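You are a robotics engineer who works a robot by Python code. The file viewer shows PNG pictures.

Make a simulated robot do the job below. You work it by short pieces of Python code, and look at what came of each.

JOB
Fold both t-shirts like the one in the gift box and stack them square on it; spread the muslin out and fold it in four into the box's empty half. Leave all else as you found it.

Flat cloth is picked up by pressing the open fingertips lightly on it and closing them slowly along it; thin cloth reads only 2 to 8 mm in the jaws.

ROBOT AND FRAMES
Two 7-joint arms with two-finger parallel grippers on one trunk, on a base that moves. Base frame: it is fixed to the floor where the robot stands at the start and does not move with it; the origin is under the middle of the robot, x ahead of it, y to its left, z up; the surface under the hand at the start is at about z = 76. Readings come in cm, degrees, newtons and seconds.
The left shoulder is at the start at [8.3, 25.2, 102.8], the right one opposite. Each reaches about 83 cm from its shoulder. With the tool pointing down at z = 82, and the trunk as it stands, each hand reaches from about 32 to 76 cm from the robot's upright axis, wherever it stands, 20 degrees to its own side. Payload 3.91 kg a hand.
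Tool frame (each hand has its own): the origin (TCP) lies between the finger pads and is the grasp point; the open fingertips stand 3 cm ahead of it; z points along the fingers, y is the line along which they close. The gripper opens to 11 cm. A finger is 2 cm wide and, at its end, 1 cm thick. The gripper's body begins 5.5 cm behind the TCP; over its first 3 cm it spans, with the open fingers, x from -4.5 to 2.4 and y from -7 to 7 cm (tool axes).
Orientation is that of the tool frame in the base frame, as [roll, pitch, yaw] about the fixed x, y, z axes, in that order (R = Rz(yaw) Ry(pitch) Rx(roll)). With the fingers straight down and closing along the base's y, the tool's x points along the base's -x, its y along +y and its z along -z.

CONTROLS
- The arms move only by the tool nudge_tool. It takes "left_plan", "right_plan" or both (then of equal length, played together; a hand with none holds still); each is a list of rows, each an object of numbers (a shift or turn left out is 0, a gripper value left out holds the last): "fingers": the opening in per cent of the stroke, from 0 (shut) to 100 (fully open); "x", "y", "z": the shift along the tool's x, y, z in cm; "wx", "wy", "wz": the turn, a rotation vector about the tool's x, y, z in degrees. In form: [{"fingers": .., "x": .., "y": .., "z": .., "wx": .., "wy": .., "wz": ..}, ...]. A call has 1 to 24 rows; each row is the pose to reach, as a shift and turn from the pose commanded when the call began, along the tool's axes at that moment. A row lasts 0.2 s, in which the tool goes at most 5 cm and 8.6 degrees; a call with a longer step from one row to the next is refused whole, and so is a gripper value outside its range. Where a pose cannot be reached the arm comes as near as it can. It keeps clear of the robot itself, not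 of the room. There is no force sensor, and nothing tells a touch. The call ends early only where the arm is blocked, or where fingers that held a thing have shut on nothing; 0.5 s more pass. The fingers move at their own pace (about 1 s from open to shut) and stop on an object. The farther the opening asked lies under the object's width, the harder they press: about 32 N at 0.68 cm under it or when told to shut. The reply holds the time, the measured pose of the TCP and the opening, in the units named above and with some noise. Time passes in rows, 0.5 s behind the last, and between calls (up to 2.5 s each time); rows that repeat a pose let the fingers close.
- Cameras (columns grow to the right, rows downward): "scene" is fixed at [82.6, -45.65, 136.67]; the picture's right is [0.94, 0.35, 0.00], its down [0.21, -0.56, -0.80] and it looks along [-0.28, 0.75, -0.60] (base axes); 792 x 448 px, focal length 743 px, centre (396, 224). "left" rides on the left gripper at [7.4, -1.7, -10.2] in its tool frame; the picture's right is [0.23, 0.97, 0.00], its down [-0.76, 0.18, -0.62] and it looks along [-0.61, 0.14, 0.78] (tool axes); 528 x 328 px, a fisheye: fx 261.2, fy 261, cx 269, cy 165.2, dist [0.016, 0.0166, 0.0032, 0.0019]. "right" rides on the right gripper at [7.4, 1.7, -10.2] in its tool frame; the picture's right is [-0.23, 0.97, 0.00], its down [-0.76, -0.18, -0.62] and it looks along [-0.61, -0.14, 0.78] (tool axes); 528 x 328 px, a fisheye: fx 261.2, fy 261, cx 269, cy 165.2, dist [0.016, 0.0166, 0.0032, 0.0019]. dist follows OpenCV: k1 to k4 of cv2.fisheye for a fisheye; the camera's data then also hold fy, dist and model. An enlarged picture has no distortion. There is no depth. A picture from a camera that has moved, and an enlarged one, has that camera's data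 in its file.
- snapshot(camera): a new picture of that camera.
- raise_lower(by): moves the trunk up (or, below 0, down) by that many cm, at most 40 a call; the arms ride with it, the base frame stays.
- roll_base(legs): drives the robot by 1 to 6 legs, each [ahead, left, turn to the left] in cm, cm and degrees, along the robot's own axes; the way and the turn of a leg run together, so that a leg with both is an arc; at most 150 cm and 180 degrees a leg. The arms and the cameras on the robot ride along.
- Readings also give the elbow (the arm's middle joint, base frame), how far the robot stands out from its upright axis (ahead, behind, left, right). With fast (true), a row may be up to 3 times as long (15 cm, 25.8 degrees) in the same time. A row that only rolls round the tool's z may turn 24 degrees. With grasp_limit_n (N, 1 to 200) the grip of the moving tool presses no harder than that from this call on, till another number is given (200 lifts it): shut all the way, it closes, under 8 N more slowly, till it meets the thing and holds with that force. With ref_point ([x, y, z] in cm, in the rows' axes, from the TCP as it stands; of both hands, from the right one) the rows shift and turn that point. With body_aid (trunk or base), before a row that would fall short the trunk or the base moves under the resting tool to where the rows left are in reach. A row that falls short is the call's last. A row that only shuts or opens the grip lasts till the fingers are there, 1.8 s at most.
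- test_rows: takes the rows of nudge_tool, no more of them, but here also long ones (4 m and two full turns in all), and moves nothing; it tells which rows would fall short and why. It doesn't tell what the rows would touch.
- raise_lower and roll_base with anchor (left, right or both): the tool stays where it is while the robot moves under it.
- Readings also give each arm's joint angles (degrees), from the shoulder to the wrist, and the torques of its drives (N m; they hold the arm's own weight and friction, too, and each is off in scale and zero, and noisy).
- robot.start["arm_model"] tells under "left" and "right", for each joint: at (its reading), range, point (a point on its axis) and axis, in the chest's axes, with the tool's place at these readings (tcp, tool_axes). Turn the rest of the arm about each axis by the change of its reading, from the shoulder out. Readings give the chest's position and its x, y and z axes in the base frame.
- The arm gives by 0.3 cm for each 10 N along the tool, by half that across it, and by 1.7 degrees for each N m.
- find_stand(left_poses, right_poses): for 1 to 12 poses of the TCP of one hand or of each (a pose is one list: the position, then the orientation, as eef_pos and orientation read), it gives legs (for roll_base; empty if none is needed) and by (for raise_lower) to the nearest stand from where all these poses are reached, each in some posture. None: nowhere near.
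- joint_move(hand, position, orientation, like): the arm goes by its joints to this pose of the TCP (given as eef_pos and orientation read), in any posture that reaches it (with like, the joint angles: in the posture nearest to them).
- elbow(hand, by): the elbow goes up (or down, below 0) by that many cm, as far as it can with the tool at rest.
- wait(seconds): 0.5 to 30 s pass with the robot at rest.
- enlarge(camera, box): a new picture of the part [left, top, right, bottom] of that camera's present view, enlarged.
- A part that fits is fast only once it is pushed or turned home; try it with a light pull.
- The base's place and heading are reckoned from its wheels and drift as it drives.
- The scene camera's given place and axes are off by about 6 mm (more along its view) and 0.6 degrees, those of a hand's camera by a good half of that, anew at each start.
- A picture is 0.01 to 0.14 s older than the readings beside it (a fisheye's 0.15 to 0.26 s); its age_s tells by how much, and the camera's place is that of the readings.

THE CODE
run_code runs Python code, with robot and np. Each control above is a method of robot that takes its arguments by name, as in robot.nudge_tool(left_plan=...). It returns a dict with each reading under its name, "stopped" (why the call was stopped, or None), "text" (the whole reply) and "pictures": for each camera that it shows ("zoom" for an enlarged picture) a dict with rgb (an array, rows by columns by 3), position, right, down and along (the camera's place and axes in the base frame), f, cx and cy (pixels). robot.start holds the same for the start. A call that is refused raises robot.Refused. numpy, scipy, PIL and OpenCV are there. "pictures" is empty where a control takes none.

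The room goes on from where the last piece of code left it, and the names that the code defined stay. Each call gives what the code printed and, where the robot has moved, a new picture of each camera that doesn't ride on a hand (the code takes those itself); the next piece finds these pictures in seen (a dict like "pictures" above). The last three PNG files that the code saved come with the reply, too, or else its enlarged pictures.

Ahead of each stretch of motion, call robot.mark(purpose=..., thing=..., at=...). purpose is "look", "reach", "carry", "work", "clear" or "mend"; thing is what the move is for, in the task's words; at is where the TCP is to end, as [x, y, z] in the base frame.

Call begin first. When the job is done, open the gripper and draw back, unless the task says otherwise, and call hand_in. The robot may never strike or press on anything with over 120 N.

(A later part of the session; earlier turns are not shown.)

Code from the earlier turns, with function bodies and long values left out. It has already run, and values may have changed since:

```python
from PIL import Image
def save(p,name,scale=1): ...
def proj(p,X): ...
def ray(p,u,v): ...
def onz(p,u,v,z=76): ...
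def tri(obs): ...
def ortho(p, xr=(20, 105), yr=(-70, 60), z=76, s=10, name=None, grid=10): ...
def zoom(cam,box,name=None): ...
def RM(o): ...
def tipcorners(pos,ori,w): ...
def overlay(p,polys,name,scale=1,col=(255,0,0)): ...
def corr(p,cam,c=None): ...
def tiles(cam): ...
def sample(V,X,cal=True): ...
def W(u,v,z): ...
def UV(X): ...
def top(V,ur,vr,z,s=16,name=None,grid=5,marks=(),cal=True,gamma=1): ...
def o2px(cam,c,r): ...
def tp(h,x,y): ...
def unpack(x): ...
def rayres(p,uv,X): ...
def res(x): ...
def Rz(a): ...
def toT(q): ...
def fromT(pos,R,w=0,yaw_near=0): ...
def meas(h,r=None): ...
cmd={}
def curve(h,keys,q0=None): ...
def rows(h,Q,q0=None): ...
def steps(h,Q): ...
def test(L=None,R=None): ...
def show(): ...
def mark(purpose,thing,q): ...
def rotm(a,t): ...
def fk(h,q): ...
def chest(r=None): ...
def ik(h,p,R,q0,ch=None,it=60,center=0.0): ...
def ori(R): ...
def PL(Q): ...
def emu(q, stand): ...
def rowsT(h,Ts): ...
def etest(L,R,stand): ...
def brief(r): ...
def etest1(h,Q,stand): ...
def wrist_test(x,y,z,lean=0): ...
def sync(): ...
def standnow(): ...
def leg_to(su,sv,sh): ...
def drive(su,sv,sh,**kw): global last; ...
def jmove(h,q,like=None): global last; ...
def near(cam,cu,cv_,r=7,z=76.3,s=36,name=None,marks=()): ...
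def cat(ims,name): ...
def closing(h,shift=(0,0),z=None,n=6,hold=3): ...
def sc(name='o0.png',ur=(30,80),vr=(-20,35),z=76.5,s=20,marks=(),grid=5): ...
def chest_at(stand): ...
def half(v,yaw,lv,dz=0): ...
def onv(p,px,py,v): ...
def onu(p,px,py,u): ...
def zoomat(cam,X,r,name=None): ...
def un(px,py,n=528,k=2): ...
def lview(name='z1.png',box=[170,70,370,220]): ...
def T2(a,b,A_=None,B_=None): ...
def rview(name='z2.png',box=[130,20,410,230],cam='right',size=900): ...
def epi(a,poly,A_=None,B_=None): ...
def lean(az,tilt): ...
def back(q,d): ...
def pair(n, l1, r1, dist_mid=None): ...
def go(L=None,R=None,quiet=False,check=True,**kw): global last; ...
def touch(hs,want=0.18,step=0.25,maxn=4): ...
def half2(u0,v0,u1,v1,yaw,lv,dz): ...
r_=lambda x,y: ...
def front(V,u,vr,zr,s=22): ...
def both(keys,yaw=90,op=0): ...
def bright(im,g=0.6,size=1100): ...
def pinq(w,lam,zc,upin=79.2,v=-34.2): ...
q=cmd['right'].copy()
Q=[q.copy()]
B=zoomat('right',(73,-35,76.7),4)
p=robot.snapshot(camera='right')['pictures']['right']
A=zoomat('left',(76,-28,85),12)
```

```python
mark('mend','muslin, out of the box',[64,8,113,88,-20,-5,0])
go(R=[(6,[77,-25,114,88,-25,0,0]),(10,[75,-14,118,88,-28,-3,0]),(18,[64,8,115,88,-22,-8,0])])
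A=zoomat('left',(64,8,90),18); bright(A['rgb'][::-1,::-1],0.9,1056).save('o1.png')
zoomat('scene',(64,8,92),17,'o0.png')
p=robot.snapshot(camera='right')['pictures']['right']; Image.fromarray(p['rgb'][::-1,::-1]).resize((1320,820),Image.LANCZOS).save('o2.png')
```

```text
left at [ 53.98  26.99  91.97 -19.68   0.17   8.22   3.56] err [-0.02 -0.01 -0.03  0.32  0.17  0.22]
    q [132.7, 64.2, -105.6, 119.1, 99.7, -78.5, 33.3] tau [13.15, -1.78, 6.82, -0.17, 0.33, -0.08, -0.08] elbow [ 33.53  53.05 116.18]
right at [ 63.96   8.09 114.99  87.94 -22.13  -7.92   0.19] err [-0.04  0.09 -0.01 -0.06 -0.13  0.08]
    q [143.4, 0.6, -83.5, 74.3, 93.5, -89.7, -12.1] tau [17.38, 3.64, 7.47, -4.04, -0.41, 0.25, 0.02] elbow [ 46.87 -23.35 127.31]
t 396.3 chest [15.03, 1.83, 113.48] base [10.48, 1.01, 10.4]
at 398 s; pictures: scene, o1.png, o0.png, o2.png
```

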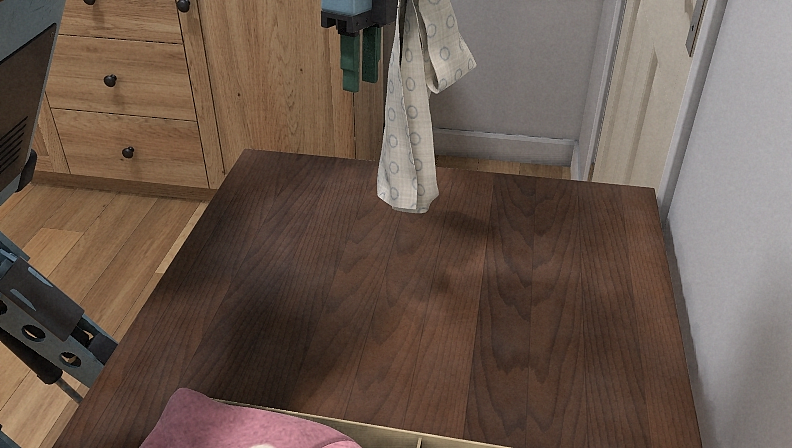

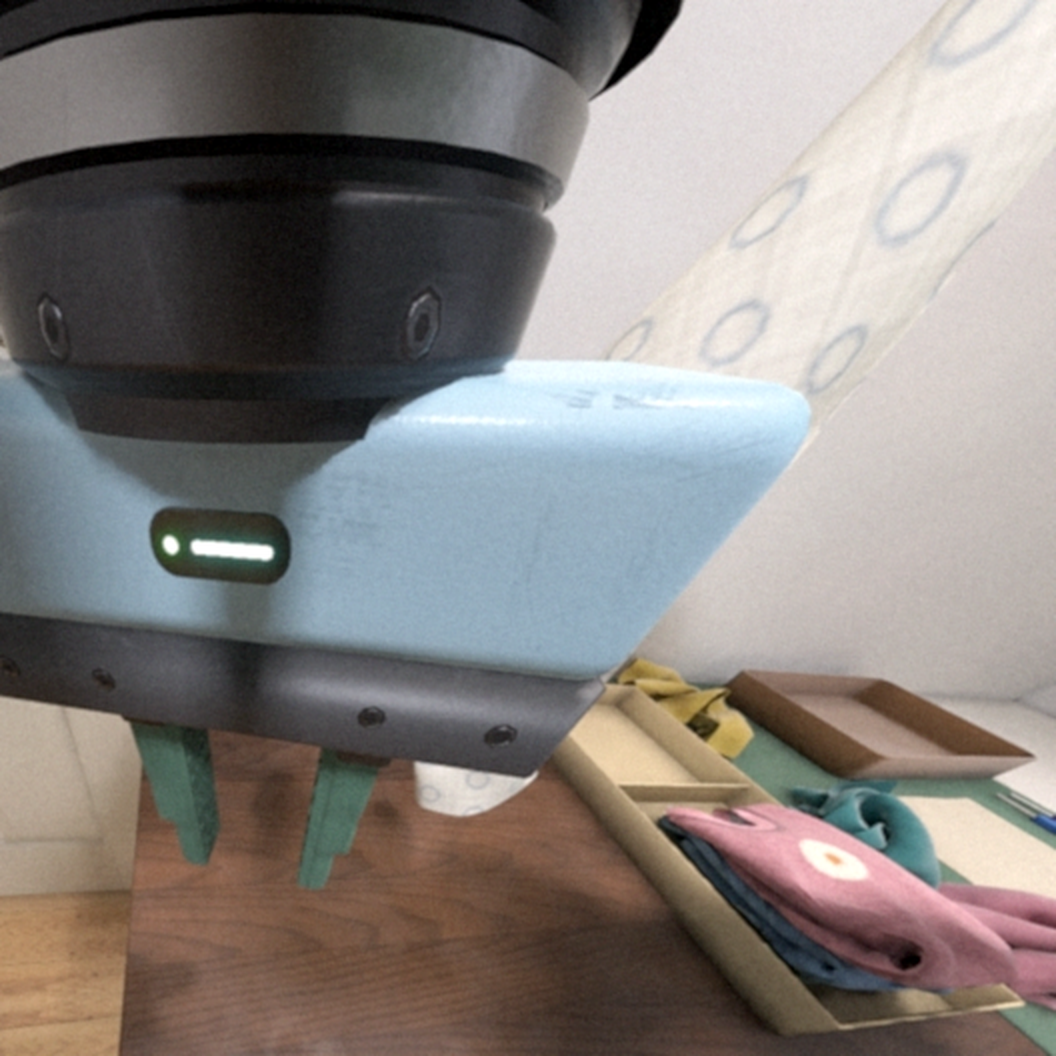

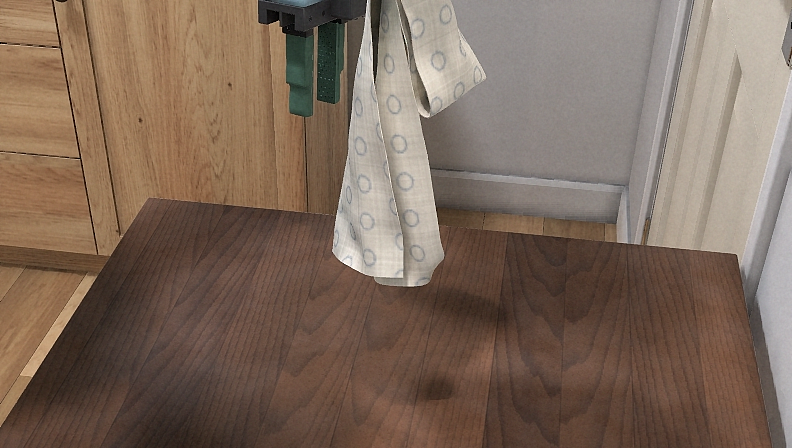

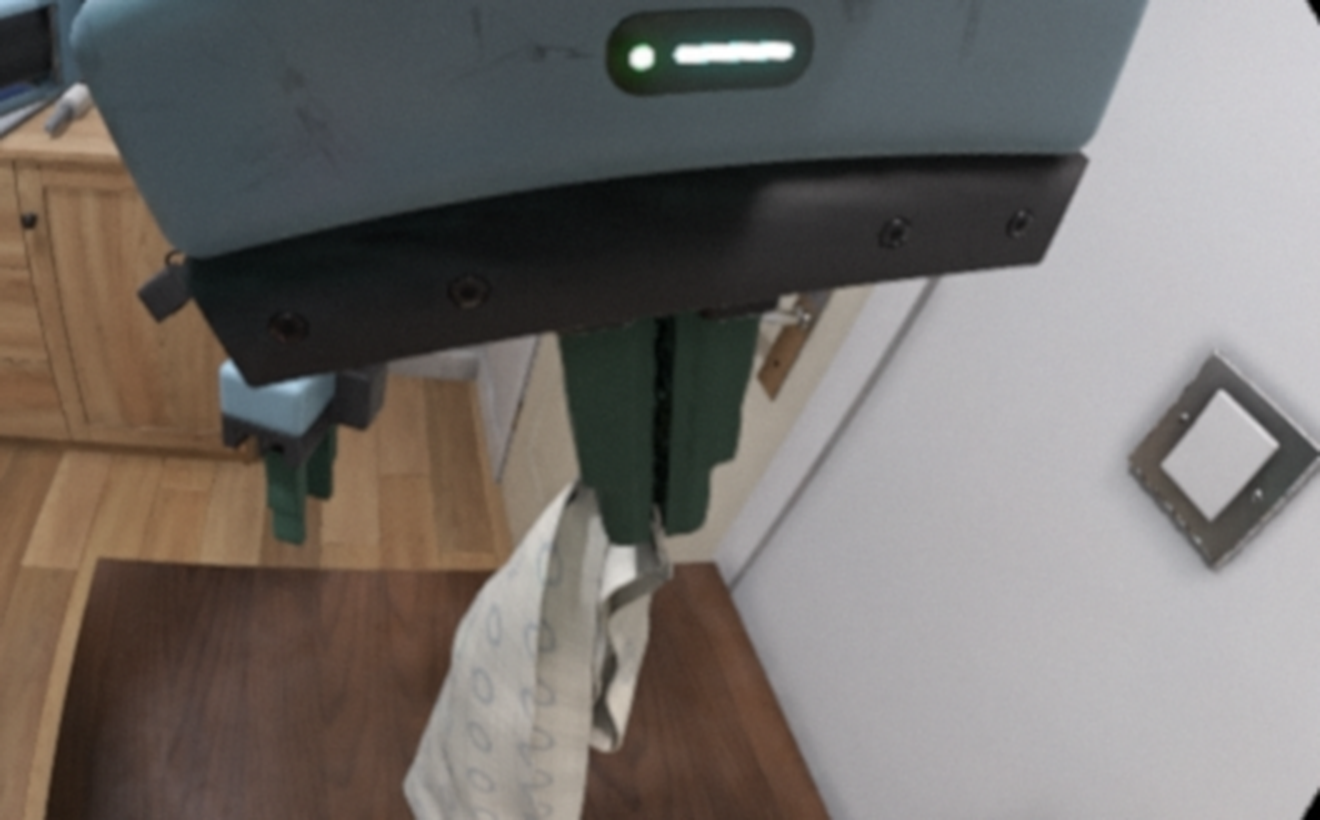

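```python
mark('mend','muslin, spread out again',[50,-10,88,88,0,-3,0])
go(R=[(3,[64,8,108,88,-16,-8,0]),(7,[60,2,101,88,-10,-6,0]),(14,[50,-10,88,88,0,-3,0])])
sc('o0.png',ur=(45,78),vr=(-12,24),z=76.2,s=26)
Vl=tiles('left'); top(Vl,(45,78),(-12,24),76.3,s=26,name='o1.png')
```

```text
left at [ 54.    27.01  91.96 -19.68   0.08   8.25   3.56] err [ 0.    0.01 -0.04  0.32  0.08  0.25]
    q [132.5, 64.2, -105.8, 119.1, 99.5, -78.3, 33.3] tau [13.01, -3.23, 7.01, -0.71, 0.24, -0.19, -0.14] elbow [ 33.51  53.05 116.3 ]
right at [50.04 -9.91 88.   88.   -0.2  -2.99  0.19] err [ 0.04  0.09  0.   -0.   -0.2   0.01]
    q [120.5, 32.7, -98.1, 121.9, 88.3, -80.2, 1.2] tau [15.8, 0.77, 7.42, -0.67, -0.08, 0.1, 0.03] elbow [ 46.52 -41.48 113.69]
t 401.3 chest [15.03, 1.85, 113.61] base [10.48, 1.01, 10.4]
at 402 s; pictures: scene, o0.png, o1.png
```

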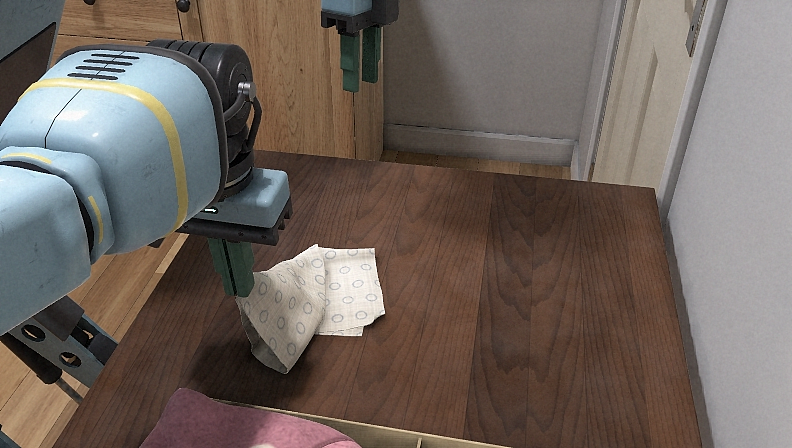

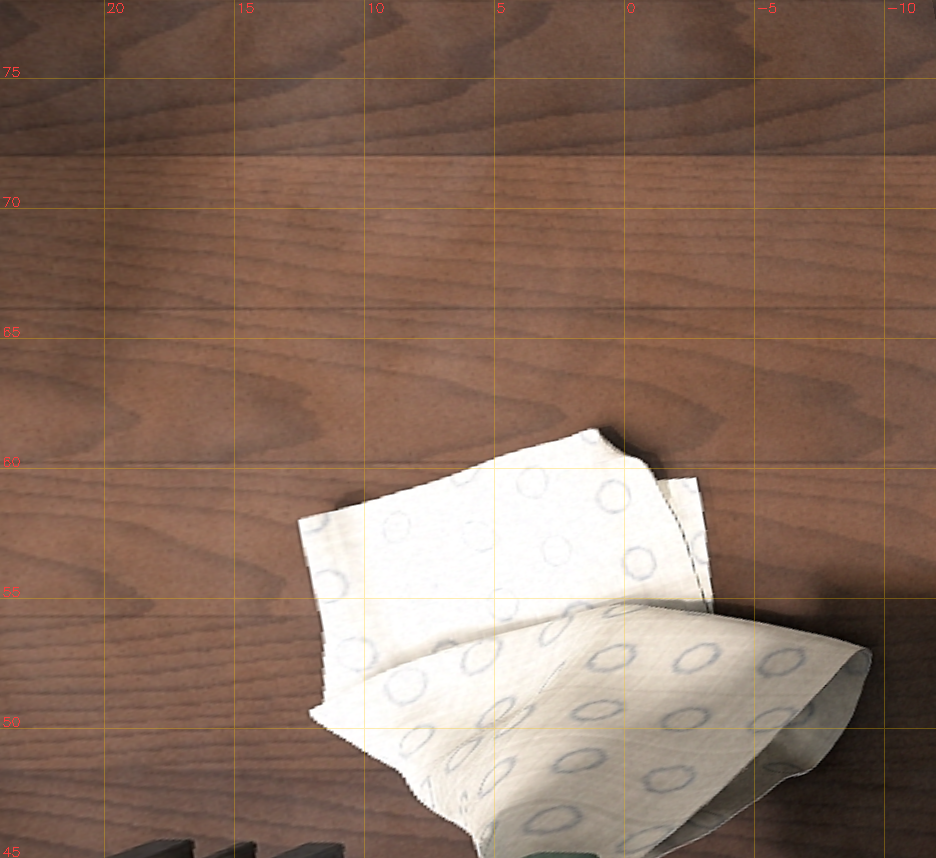

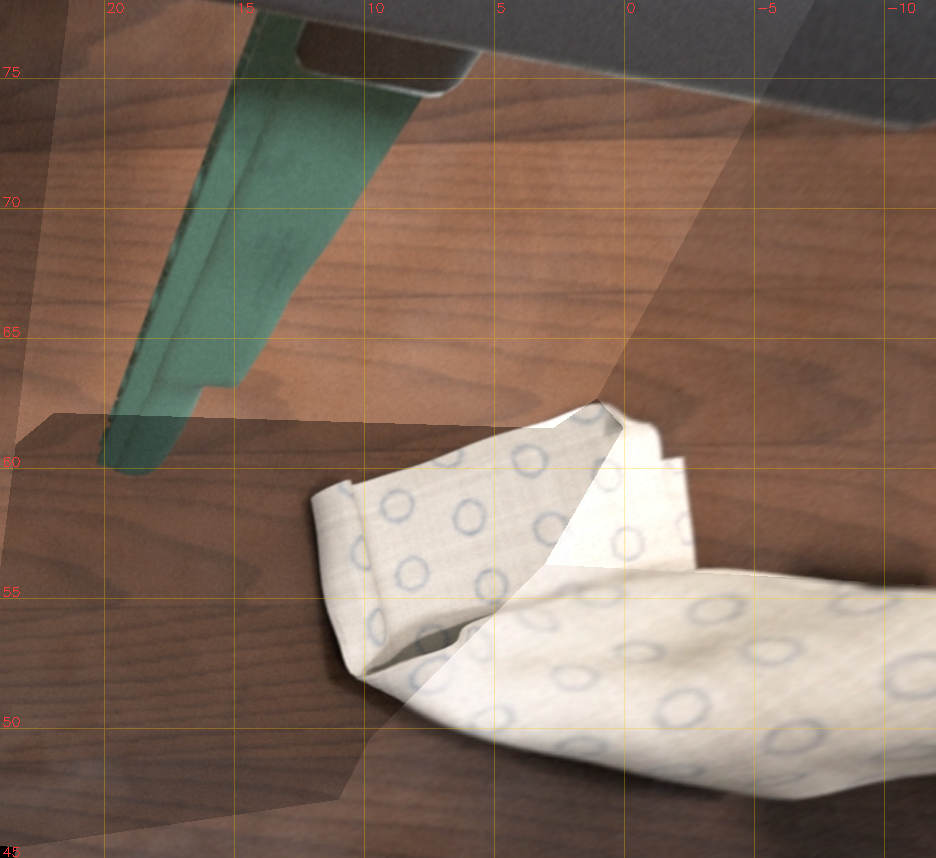

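```python
A=zoomat('scene',(60,0,76.8),3.2,'o0.png')
B=zoomat('right',(60,0,76.8),4.5); bright(B['rgb'][::-1,::-1],1.3,1056).save('o1.png')
C=zoomat('left',(60,0,76.8),4.5); bright(C['rgb'][::-1,::-1],1.3,1056).save('o2.png')
```

```text
at 402 s; pictures: o0.png, o1.png, o2.png
```

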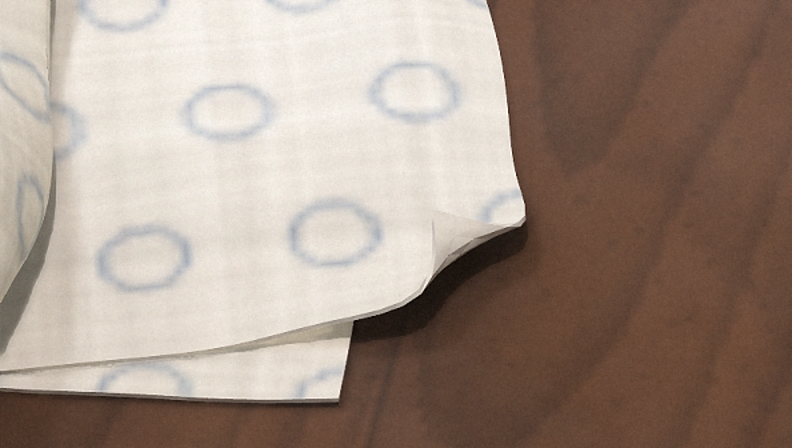

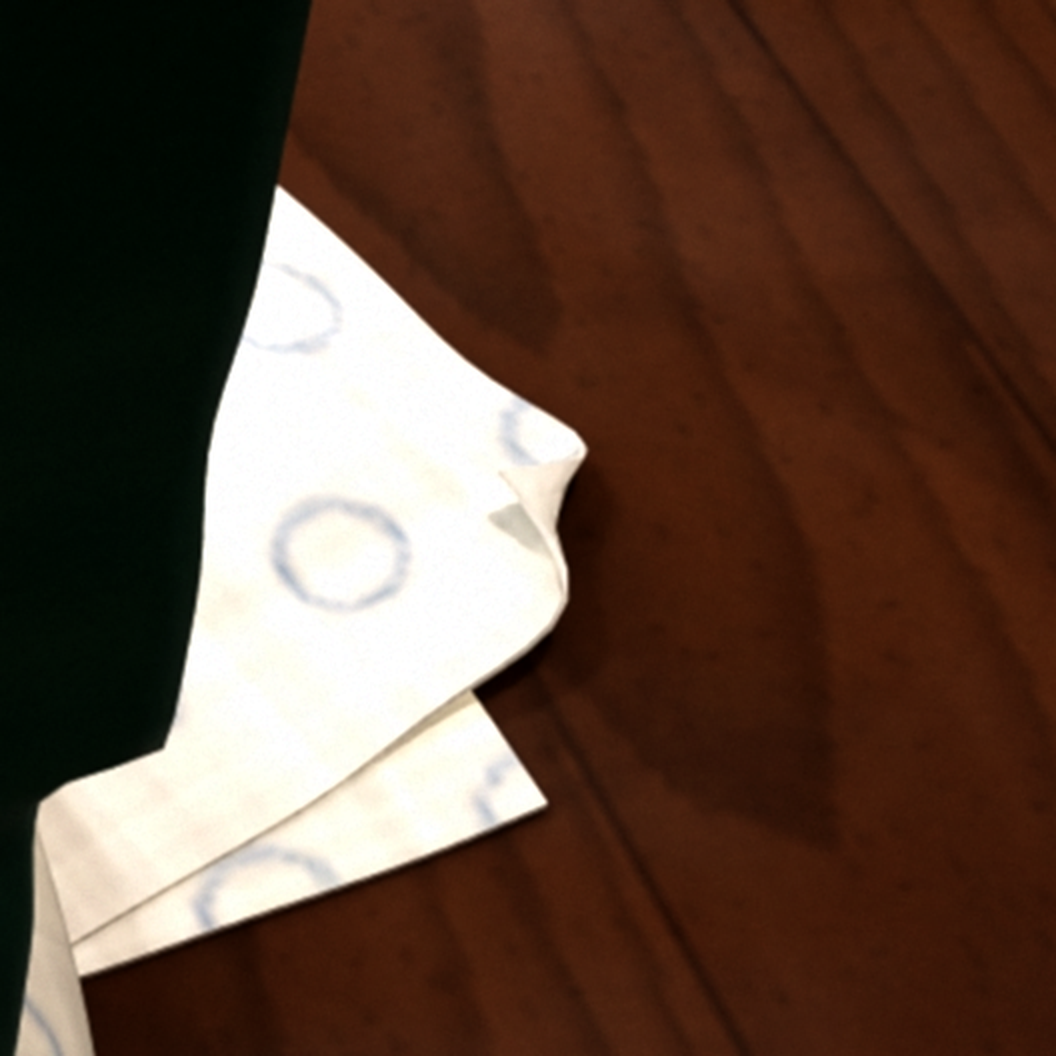

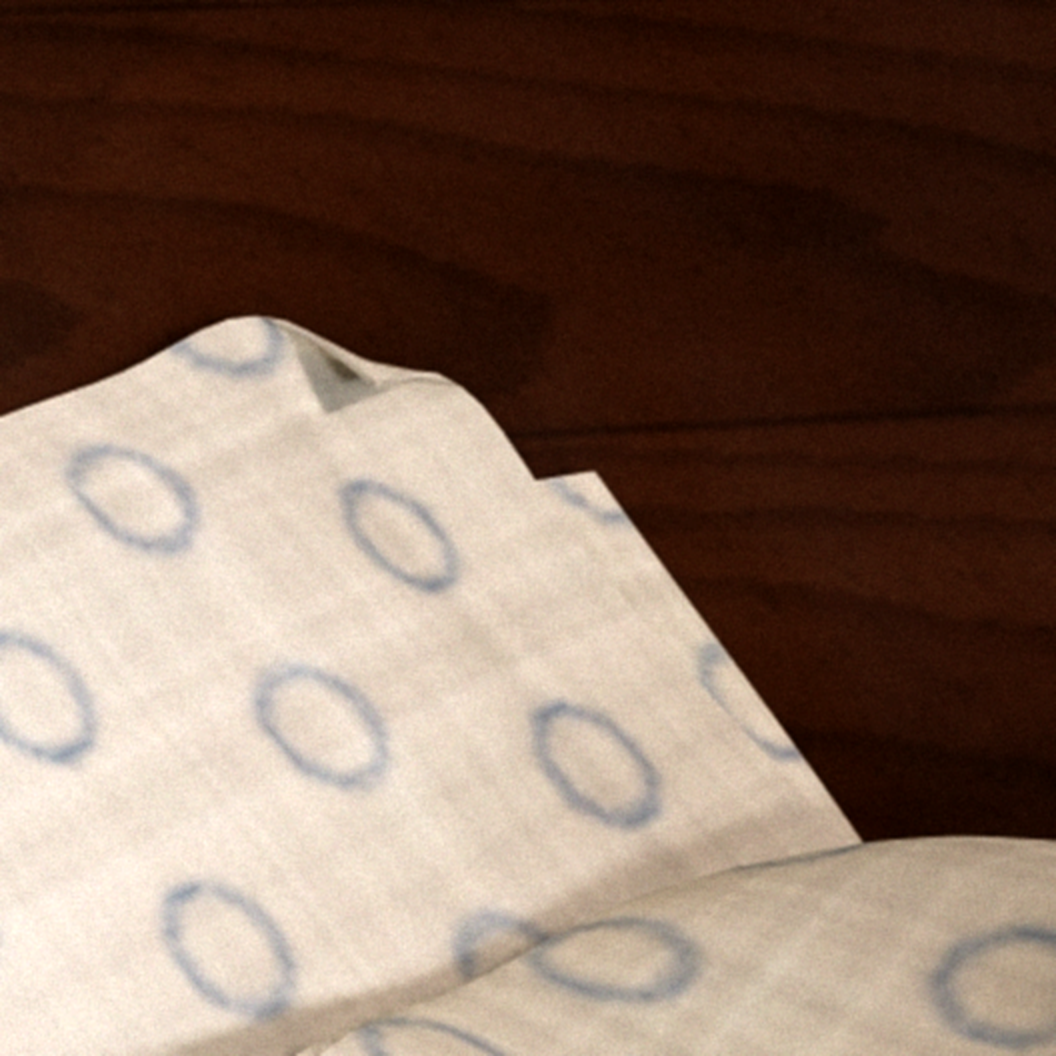

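```python
for nm,a,b,c in [('h1',(525,218),(586,450),(262,317)),('h2',(420,295),(566,600),(455,383)),('tip',(433,210),(500,472),(328,412)),('L1',(338,402),(547,803),(596,472))]:
    X,e=tri([(A,*a),(B,*un(*b)),(C,*un(*c))]); print(nm,UV(X).round(2),np.round(e,2), UV(onz(C,*un(*c),UV(X)[2]+0.2)).round(2))
```

```text
h1 [61.79  1.07 76.35] [0.19 0.4  0.58] [62.33  1.13 76.55]
h2 [60.73 -0.76 76.52] [0.31 0.36 0.65] [61.34 -0.66 76.72]
tip [60.62  0.89 76.48] [0.33 0.2  0.5 ] [61.05  1.09 76.68]
L1 [59.88 -2.46 75.99] [0.3  0.35 0.62] [60.46 -2.36 76.19]
at 402 s; pictures: none, as the robot has not moved
```

```python
mark('mend','muslin, one corner',[61.7,0.2,76.5,60,0,0,3.2])
R=[(4,[45.5,-7,82.5,88,0,-3,0]),(7,[42.5,-4.5,78.8,88,0,-3,0]),(8,[42.5,-4.5,78.8,88,0,-3,3.6]),(9,[42.4,-4.7,79.3,88,0,-3,3.6]),(13,[43,-12,89,88,0,-4,3.6]),(18,[48,-22,93,90,0,-5,3.6])]
L=[(8,[58,21,91,15,0,6,3.4]),(16,[61.3,6,84,52,0,3,3.2]),(21,[61.7,0.2,79,60,0,0,3.2])]
go(L,R)
near('left',61.5,0,r=4,z=76.5,s=90,name='o1.png'); C=zoomat('left',(61.5,0,77),4.5); bright(C['rgb'][::-1,::-1],1.1,900).save('o2.png')
```

```text
left at [61.78  0.13 78.94 60.2   0.22 -0.01  3.27] err [ 0.08 -0.07 -0.06  0.2   0.22 -0.01]
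    q [119.3, 8.3, -112.7, 81.7, 95.2, -68.0, 132.2] tau [19.35, 0.46, 6.64, 0.05, 0.24, -0.19, -0.09] elbow [ 50.25  26.46 112.19]
right at [ 47.97 -21.98  92.92  90.     0.    -4.9    3.59] err [-0.03  0.02 -0.08  0.    0.    0.1 ]
    q [126.6, 58.0, -95.1, 132.8, 96.3, -83.8, -15.5] tau [12.62, -1.53, 7.06, -1.83, -0.11, 0.04, 0.07] elbow [ 36.98 -52.66 115.29]
t 406.3 chest [15.05, 1.84, 113.47] base [10.48, 1.01, 10.4]
at 406 s; pictures: scene, o1.png, o2.png
```

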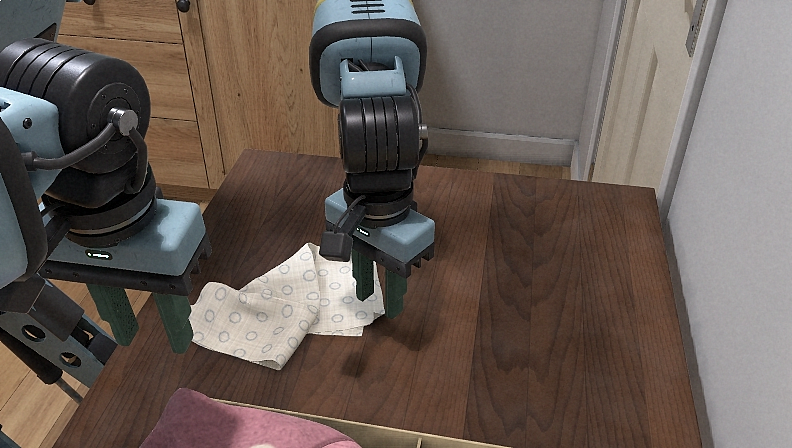

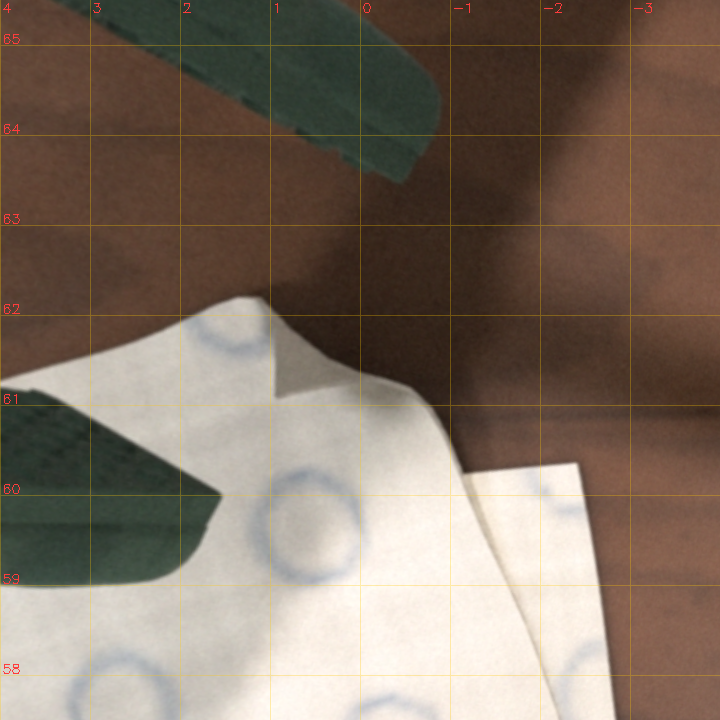

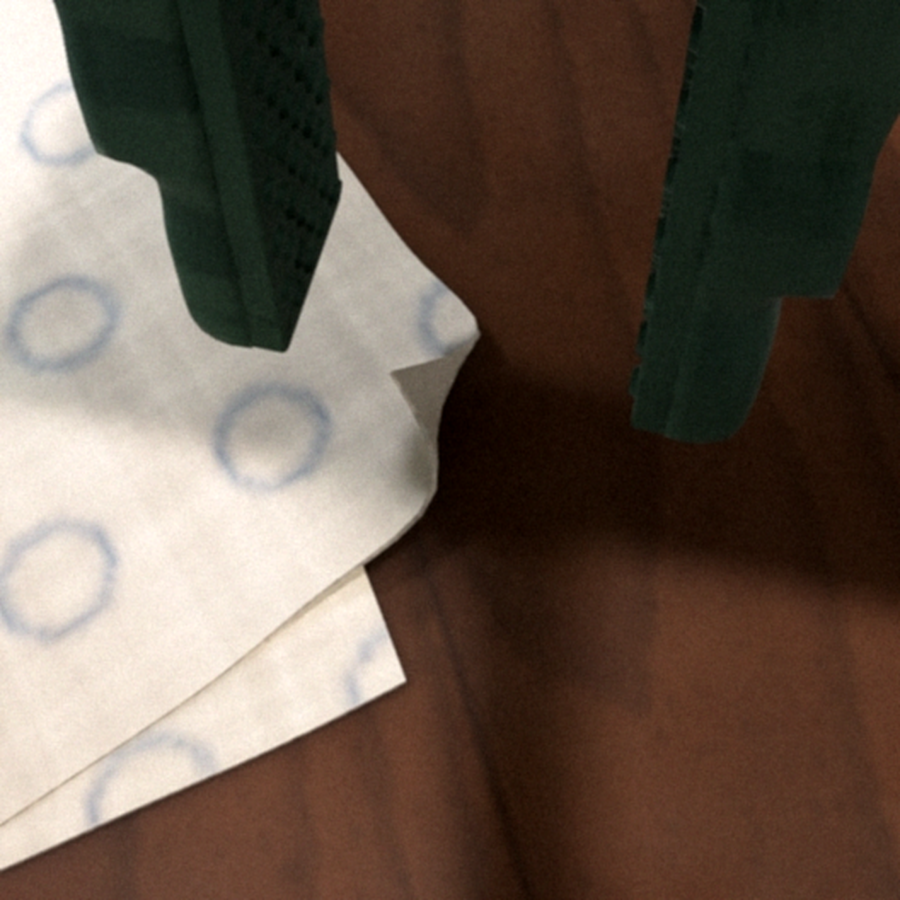

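```python
go([(3,[61.3,0.25,76.5,60,0,0,3.2])],quiet=True)
go(closing('left',n=4))
if meas('left')[6]>0.1:
    mark('mend','muslin, spread out again',[59.5,24.5,77.3,-62,8,14,0])
    go([(3,[61,2,82,46,0,0,0]),(10,[60,11,88,0,0,3,0]),(16,[59.3,20,83,-43,4,8,0]),(20,[59.3,24.5,77.3,-62,8,10,0])])
    sc('o0.png',ur=(36,70),vr=(-12,32),z=76.2,s=22); lview('o1.png')
```

```text
left at [61.31  0.24 76.46 60.2   0.19  0.12  0.11] err [ 0.01 -0.01 -0.04  0.2   0.19  0.12]
    q [116.7, 8.0, -113.7, 81.2, 93.0, -66.3, 132.8] tau [19.88, -0.34, 7.04, -0.33, 0.24, -0.21, -0.09] elbow [ 50.22  26.34 110.7 ]
right at [ 47.97 -21.98  92.93  90.     0.    -4.9    3.59] err [-0.03  0.02 -0.07  0.    0.    0.1 ]
    q [126.6, 58.0, -95.1, 132.8, 96.4, -83.9, -15.4] tau [13.47, -1.22, 7.05, -1.68, 0.05, 0.02, 0.06] elbow [ 36.98 -52.66 115.29]
t 409.2 chest [15.04, 1.84, 113.45] base [10.48, 1.01, 10.4]
left at [ 59.33  24.55  77.29 -62.04   7.71  10.14   0.08] err [ 0.03  0.05 -0.01 -0.04 -0.29  0.14]
    q [114.3, 48.6, -109.0, 95.1, 99.2, -67.0, -19.6] tau [16.85, 0.25, 7.3, 1.14, 0.3, -0.21, -0.05] elbow [ 40.83  47.46 110.1 ]
right at [ 47.97 -21.97  92.97  90.     0.    -4.9    3.59] err [-0.03  0.03 -0.03  0.    0.    0.1 ]
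    q [126.5, 58.0, -95.1, 132.8, 96.3, -83.8, -15.5] tau [13.31, -1.21, 6.83, -1.62, 0.0, -0.05, 0.05] elbow [ 36.98 -52.66 115.41]
t 413.7 chest [15.03, 1.84, 113.5] base [10.48, 1.01, 10.4]
at 414 s; pictures: scene, o0.png, o1.png
```

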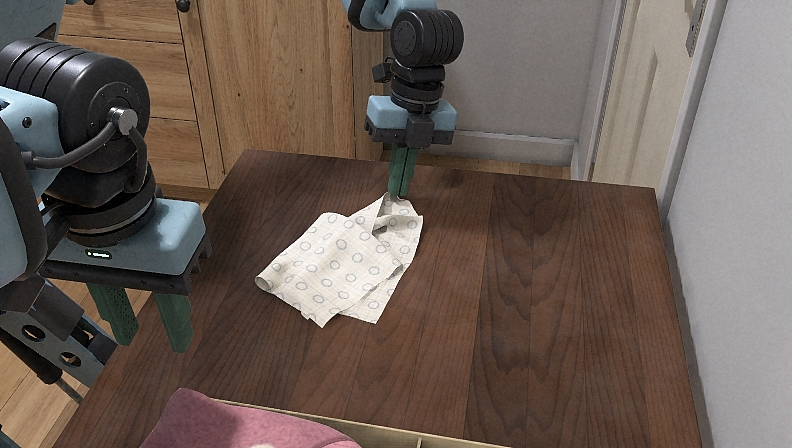

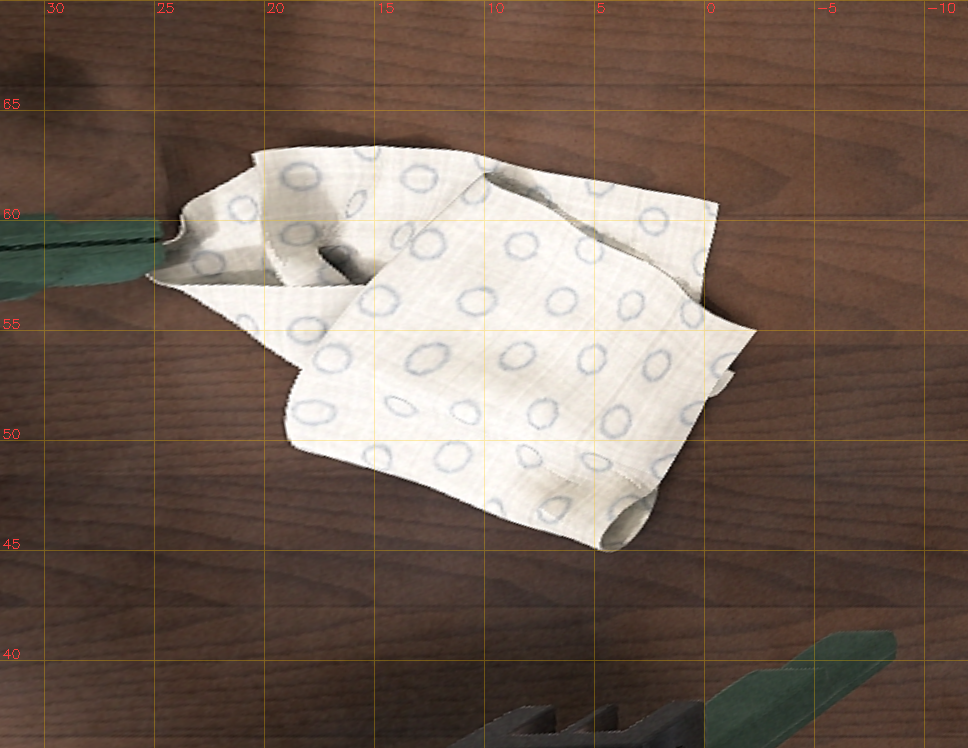

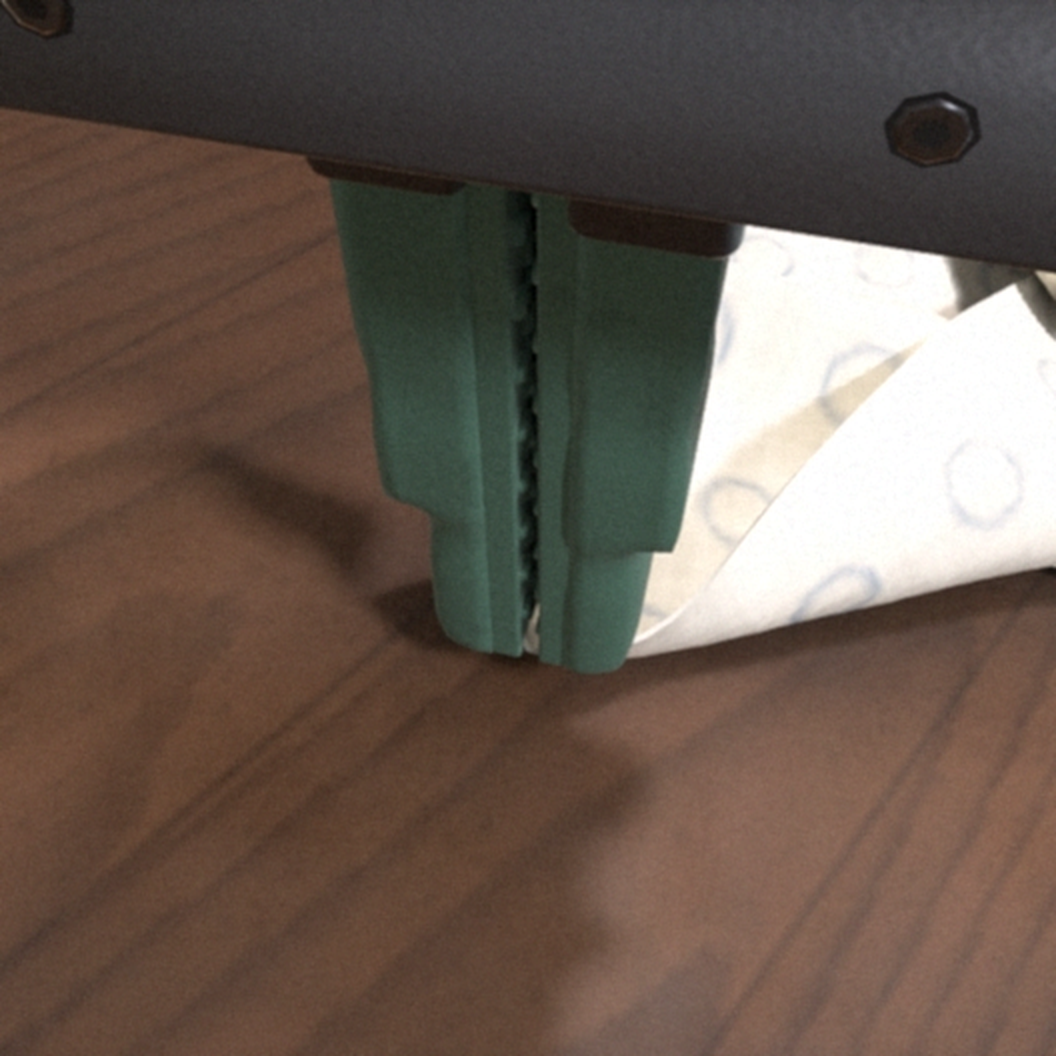

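```python
qR=[60.0,0.9,75.7,78,0,-4,3.2]
mark('reach','muslin, second corner',qR)
go(R=[(6,[56,-6,88,84,0,-5,3.3]),(11,[60,0.9,78.6,78,0,-4,3.2])])
near('right',60,1,r=5,z=75.8,s=70,name='o1.png');
```

```text
left at [ 59.31  24.5   77.32 -61.93   7.74  10.06   0.08] err [ 0.01  0.    0.02  0.07 -0.26  0.06]
    q [114.3, 48.6, -109.1, 95.2, 99.1, -67.0, -19.3] tau [16.39, 0.53, 6.94, 0.72, 0.48, -0.24, -0.12] elbow [ 40.83  47.46 110.1 ]
right at [60.06  0.94 78.52 78.23  0.06 -4.1   3.27] err [ 0.06  0.04 -0.08  0.23  0.06 -0.1 ]
    q [110.1, 10.0, -100.8, 84.3, 84.6, -73.3, -2.8] tau [19.48, -0.02, 8.26, -0.1, -0.12, 0.07, 0.07] elbow [ 49.84 -28.87 107.62]
t 416.3 chest [15.04, 1.83, 113.5] base [10.48, 1.01, 10.4]
at 416 s; pictures: scene, o1.png
```

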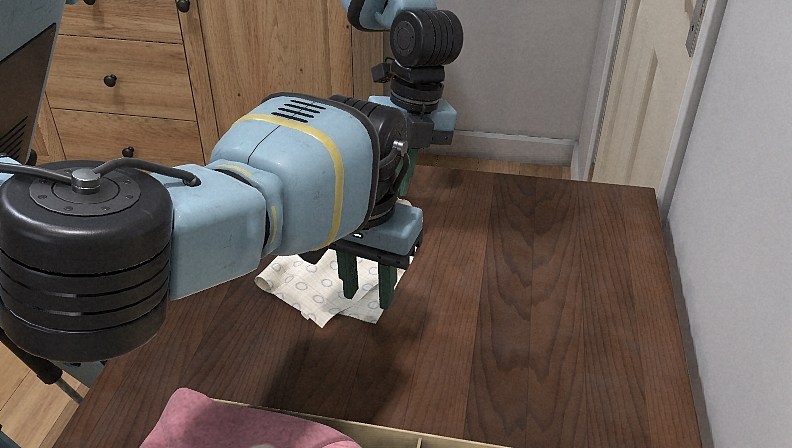

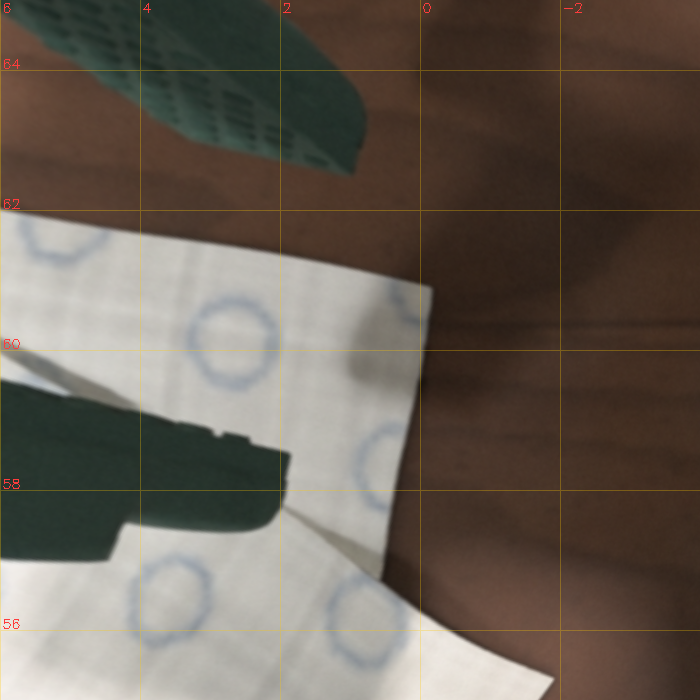

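```python
go(R=[(3,[60.1,1.2,75.75,78,2.5,-4,3.2])],quiet=True)
touch(['right'])
go(R=closing('right',shift=(-1.2,0.25)))
rview('o1.png'); near('right',58.5,2,r=5,z=75.8,s=70,name='o0.png');
```

```text
{'right': (np.float64(75.73), np.float64(0.23))}
left at [ 59.28  24.51  77.33 -61.93   7.74  10.06   0.08] err [-0.02  0.01  0.03  0.07 -0.26  0.06]
    q [114.3, 48.6, -109.1, 95.2, 99.1, -67.0, -19.3] tau [17.54, 0.26, 7.07, 1.12, 0.39, -0.21, -0.11] elbow [ 40.83  47.46 110.1 ]
right at [58.97  1.48 75.72 77.99  2.22 -3.95  0.16] err [ 0.07  0.03  0.22 -0.01 -0.28  0.05]
    q [107.5, 8.3, -102.3, 81.7, 85.0, -71.8, -3.3] tau [15.38, -0.32, 5.79, -0.09, 0.09, -0.14, 0.05] elbow [ 49.7  -27.95 105.99]
t 419.8 chest [15.01, 1.84, 113.47] base [10.48, 1.01, 10.4]
at 420 s; pictures: scene, o1.png, o0.png
```

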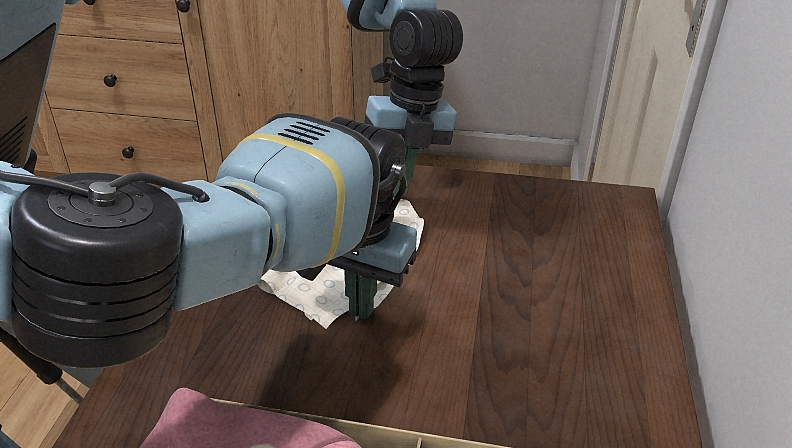

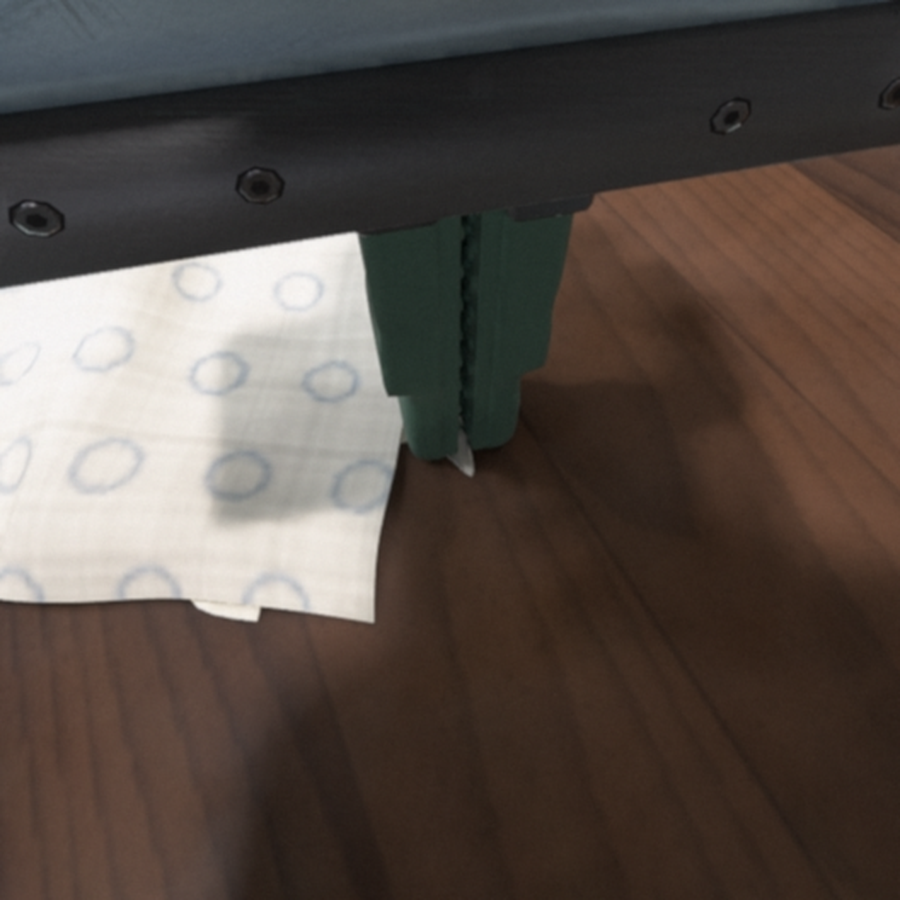

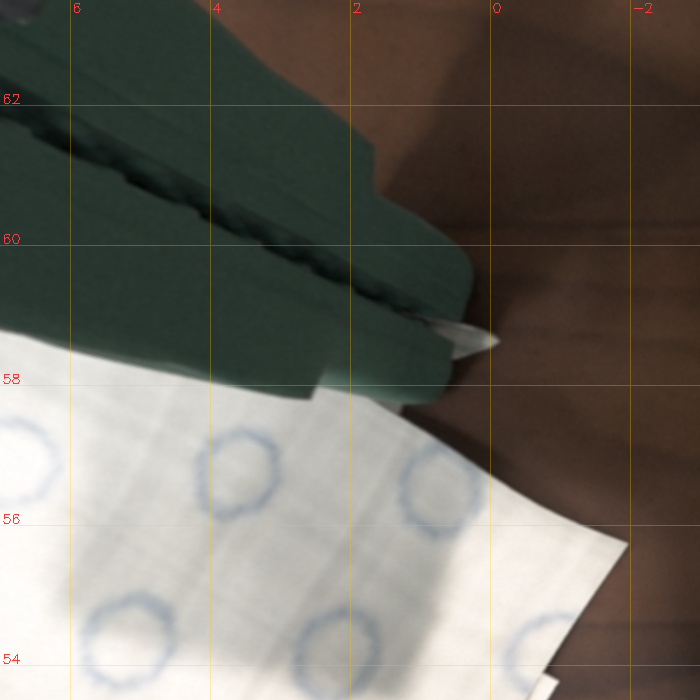

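```python
mark('mend','muslin, spread out again',[48,-2,107,90,0,-10,0])
go([(4,[58,24.3,86,-72,4,13,0]),(13,[48,24.2,108,-90,0,18,0])],[(4,[58,0.3,84.6,82,1,-6,0]),(13,[48,-2,107,90,0,-10,0])])
zoomat('scene',(48,8,90),18,'o0.png')
p=robot.snapshot(camera='right')['pictures']['right']; q=robot.snapshot(camera='left')['pictures']['left']
im=np.vstack([p['rgb'][::-1,::-1],q['rgb'][::-1,::-1]]); Image.fromarray(im).resize((1056,1312),Image.LANCZOS).save('o1.png')
```

```text
left at [ 48.04  24.27 107.96 -90.2    0.06  17.9    0.08] err [ 0.04  0.07 -0.04 -0.2   0.06 -0.1 ]
    q [143.7, 68.6, -87.7, 123.0, 122.4, -91.2, -30.8] tau [10.37, -4.61, 6.02, -2.24, 0.38, 0.04, -0.14] elbow [ 30.29  54.26 119.1 ]
right at [ 48.04  -1.94 106.96  90.     0.   -10.     0.16] err [ 0.04  0.06 -0.04  0.    0.    0.  ]
    q [135.3, 22.5, -79.1, 112.8, 111.2, -89.4, 3.7] tau [16.3, -0.23, 7.55, -3.29, -0.07, 0.0, -0.04] elbow [ 47.22 -36.02 122.5 ]
t 422.9 chest [15.06, 1.86, 113.37] base [10.48, 1.01, 10.4]
at 424 s; pictures: scene, o0.png, o1.png
```

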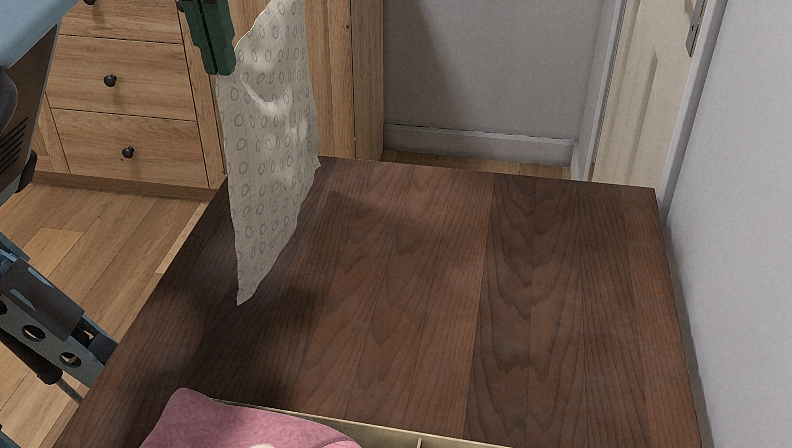

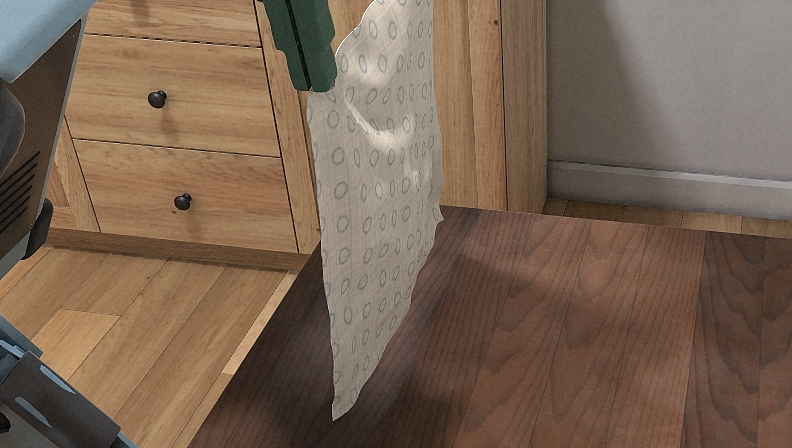

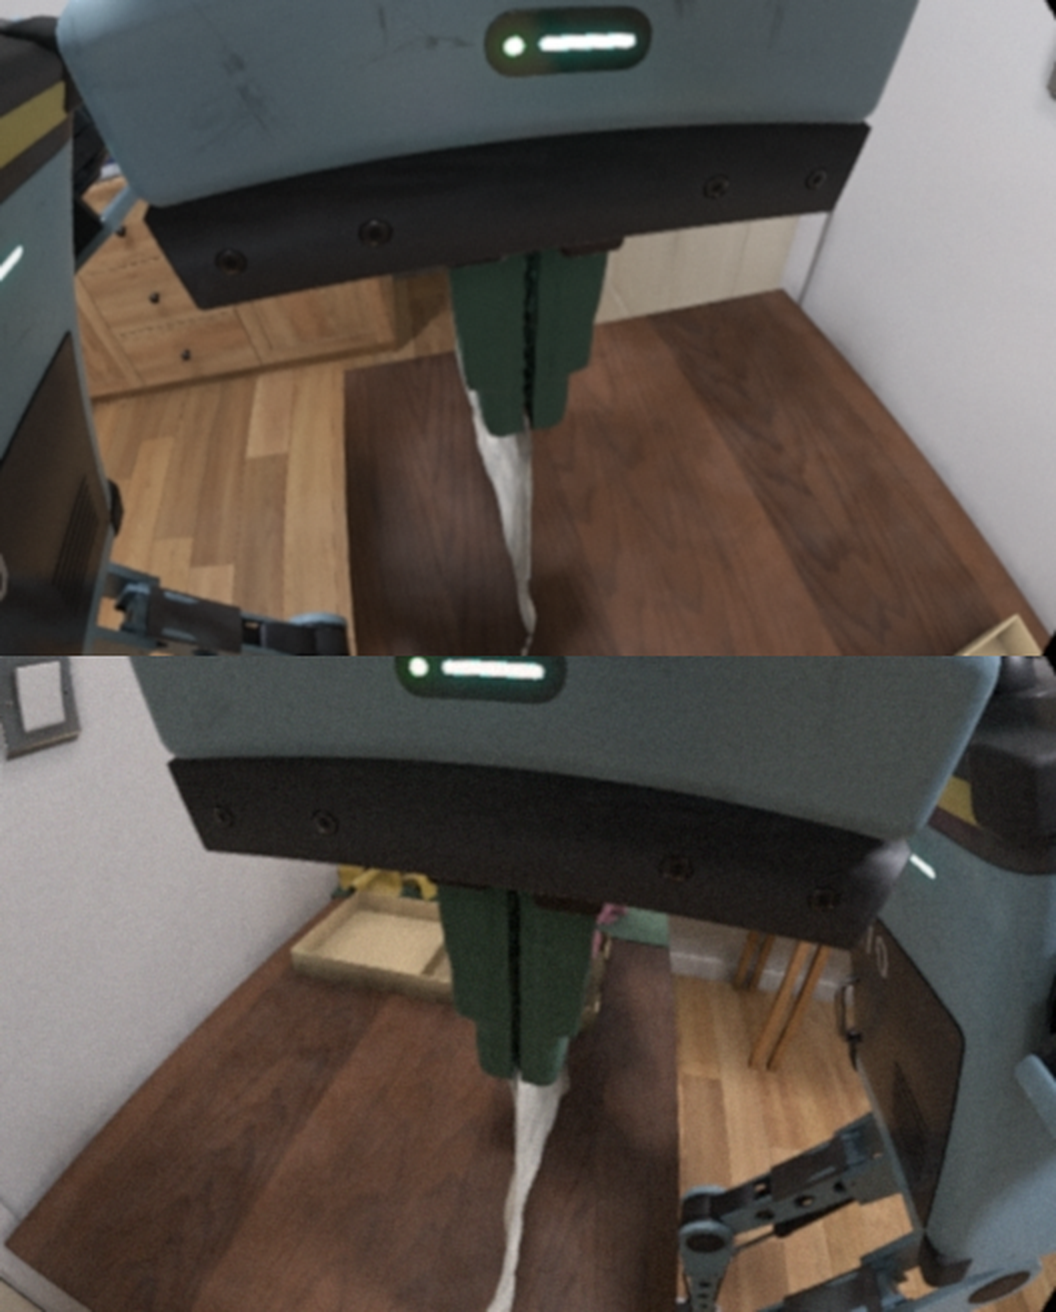

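```python
A=zoom('scene',[190,0,370,320]); Vs={'cam':'scene','base':robot.snapshot(camera='scene')['pictures']['scene'],'tiles':[A]}
Image.fromarray(front(Vs,48,(-10,32),(74,112),s=22)).save('o0.png')
s_=corr(Vs['base'],'scene')
for u_ in (47.5,48,48.5): print(u_,onu(s_,238.5,305.5,u_).round(1),onu(s_,321,167,u_).round(1))
print(onv(s_,238.5,305.5,-3.3).round(1),onv(s_,321,167,25).round(1))
```

```text
47.5 [47.5 -6.5 82.3] [47.5 26.9 78.2]
48 [48.  -7.6 83.3] [48.  25.2 79.3]
48.5 [48.5 -8.6 84.4] [48.5 23.5 80.4]
[45.9 -3.3 79. ] [48.1 25.  79.4]
at 425 s; pictures: o0.png
```

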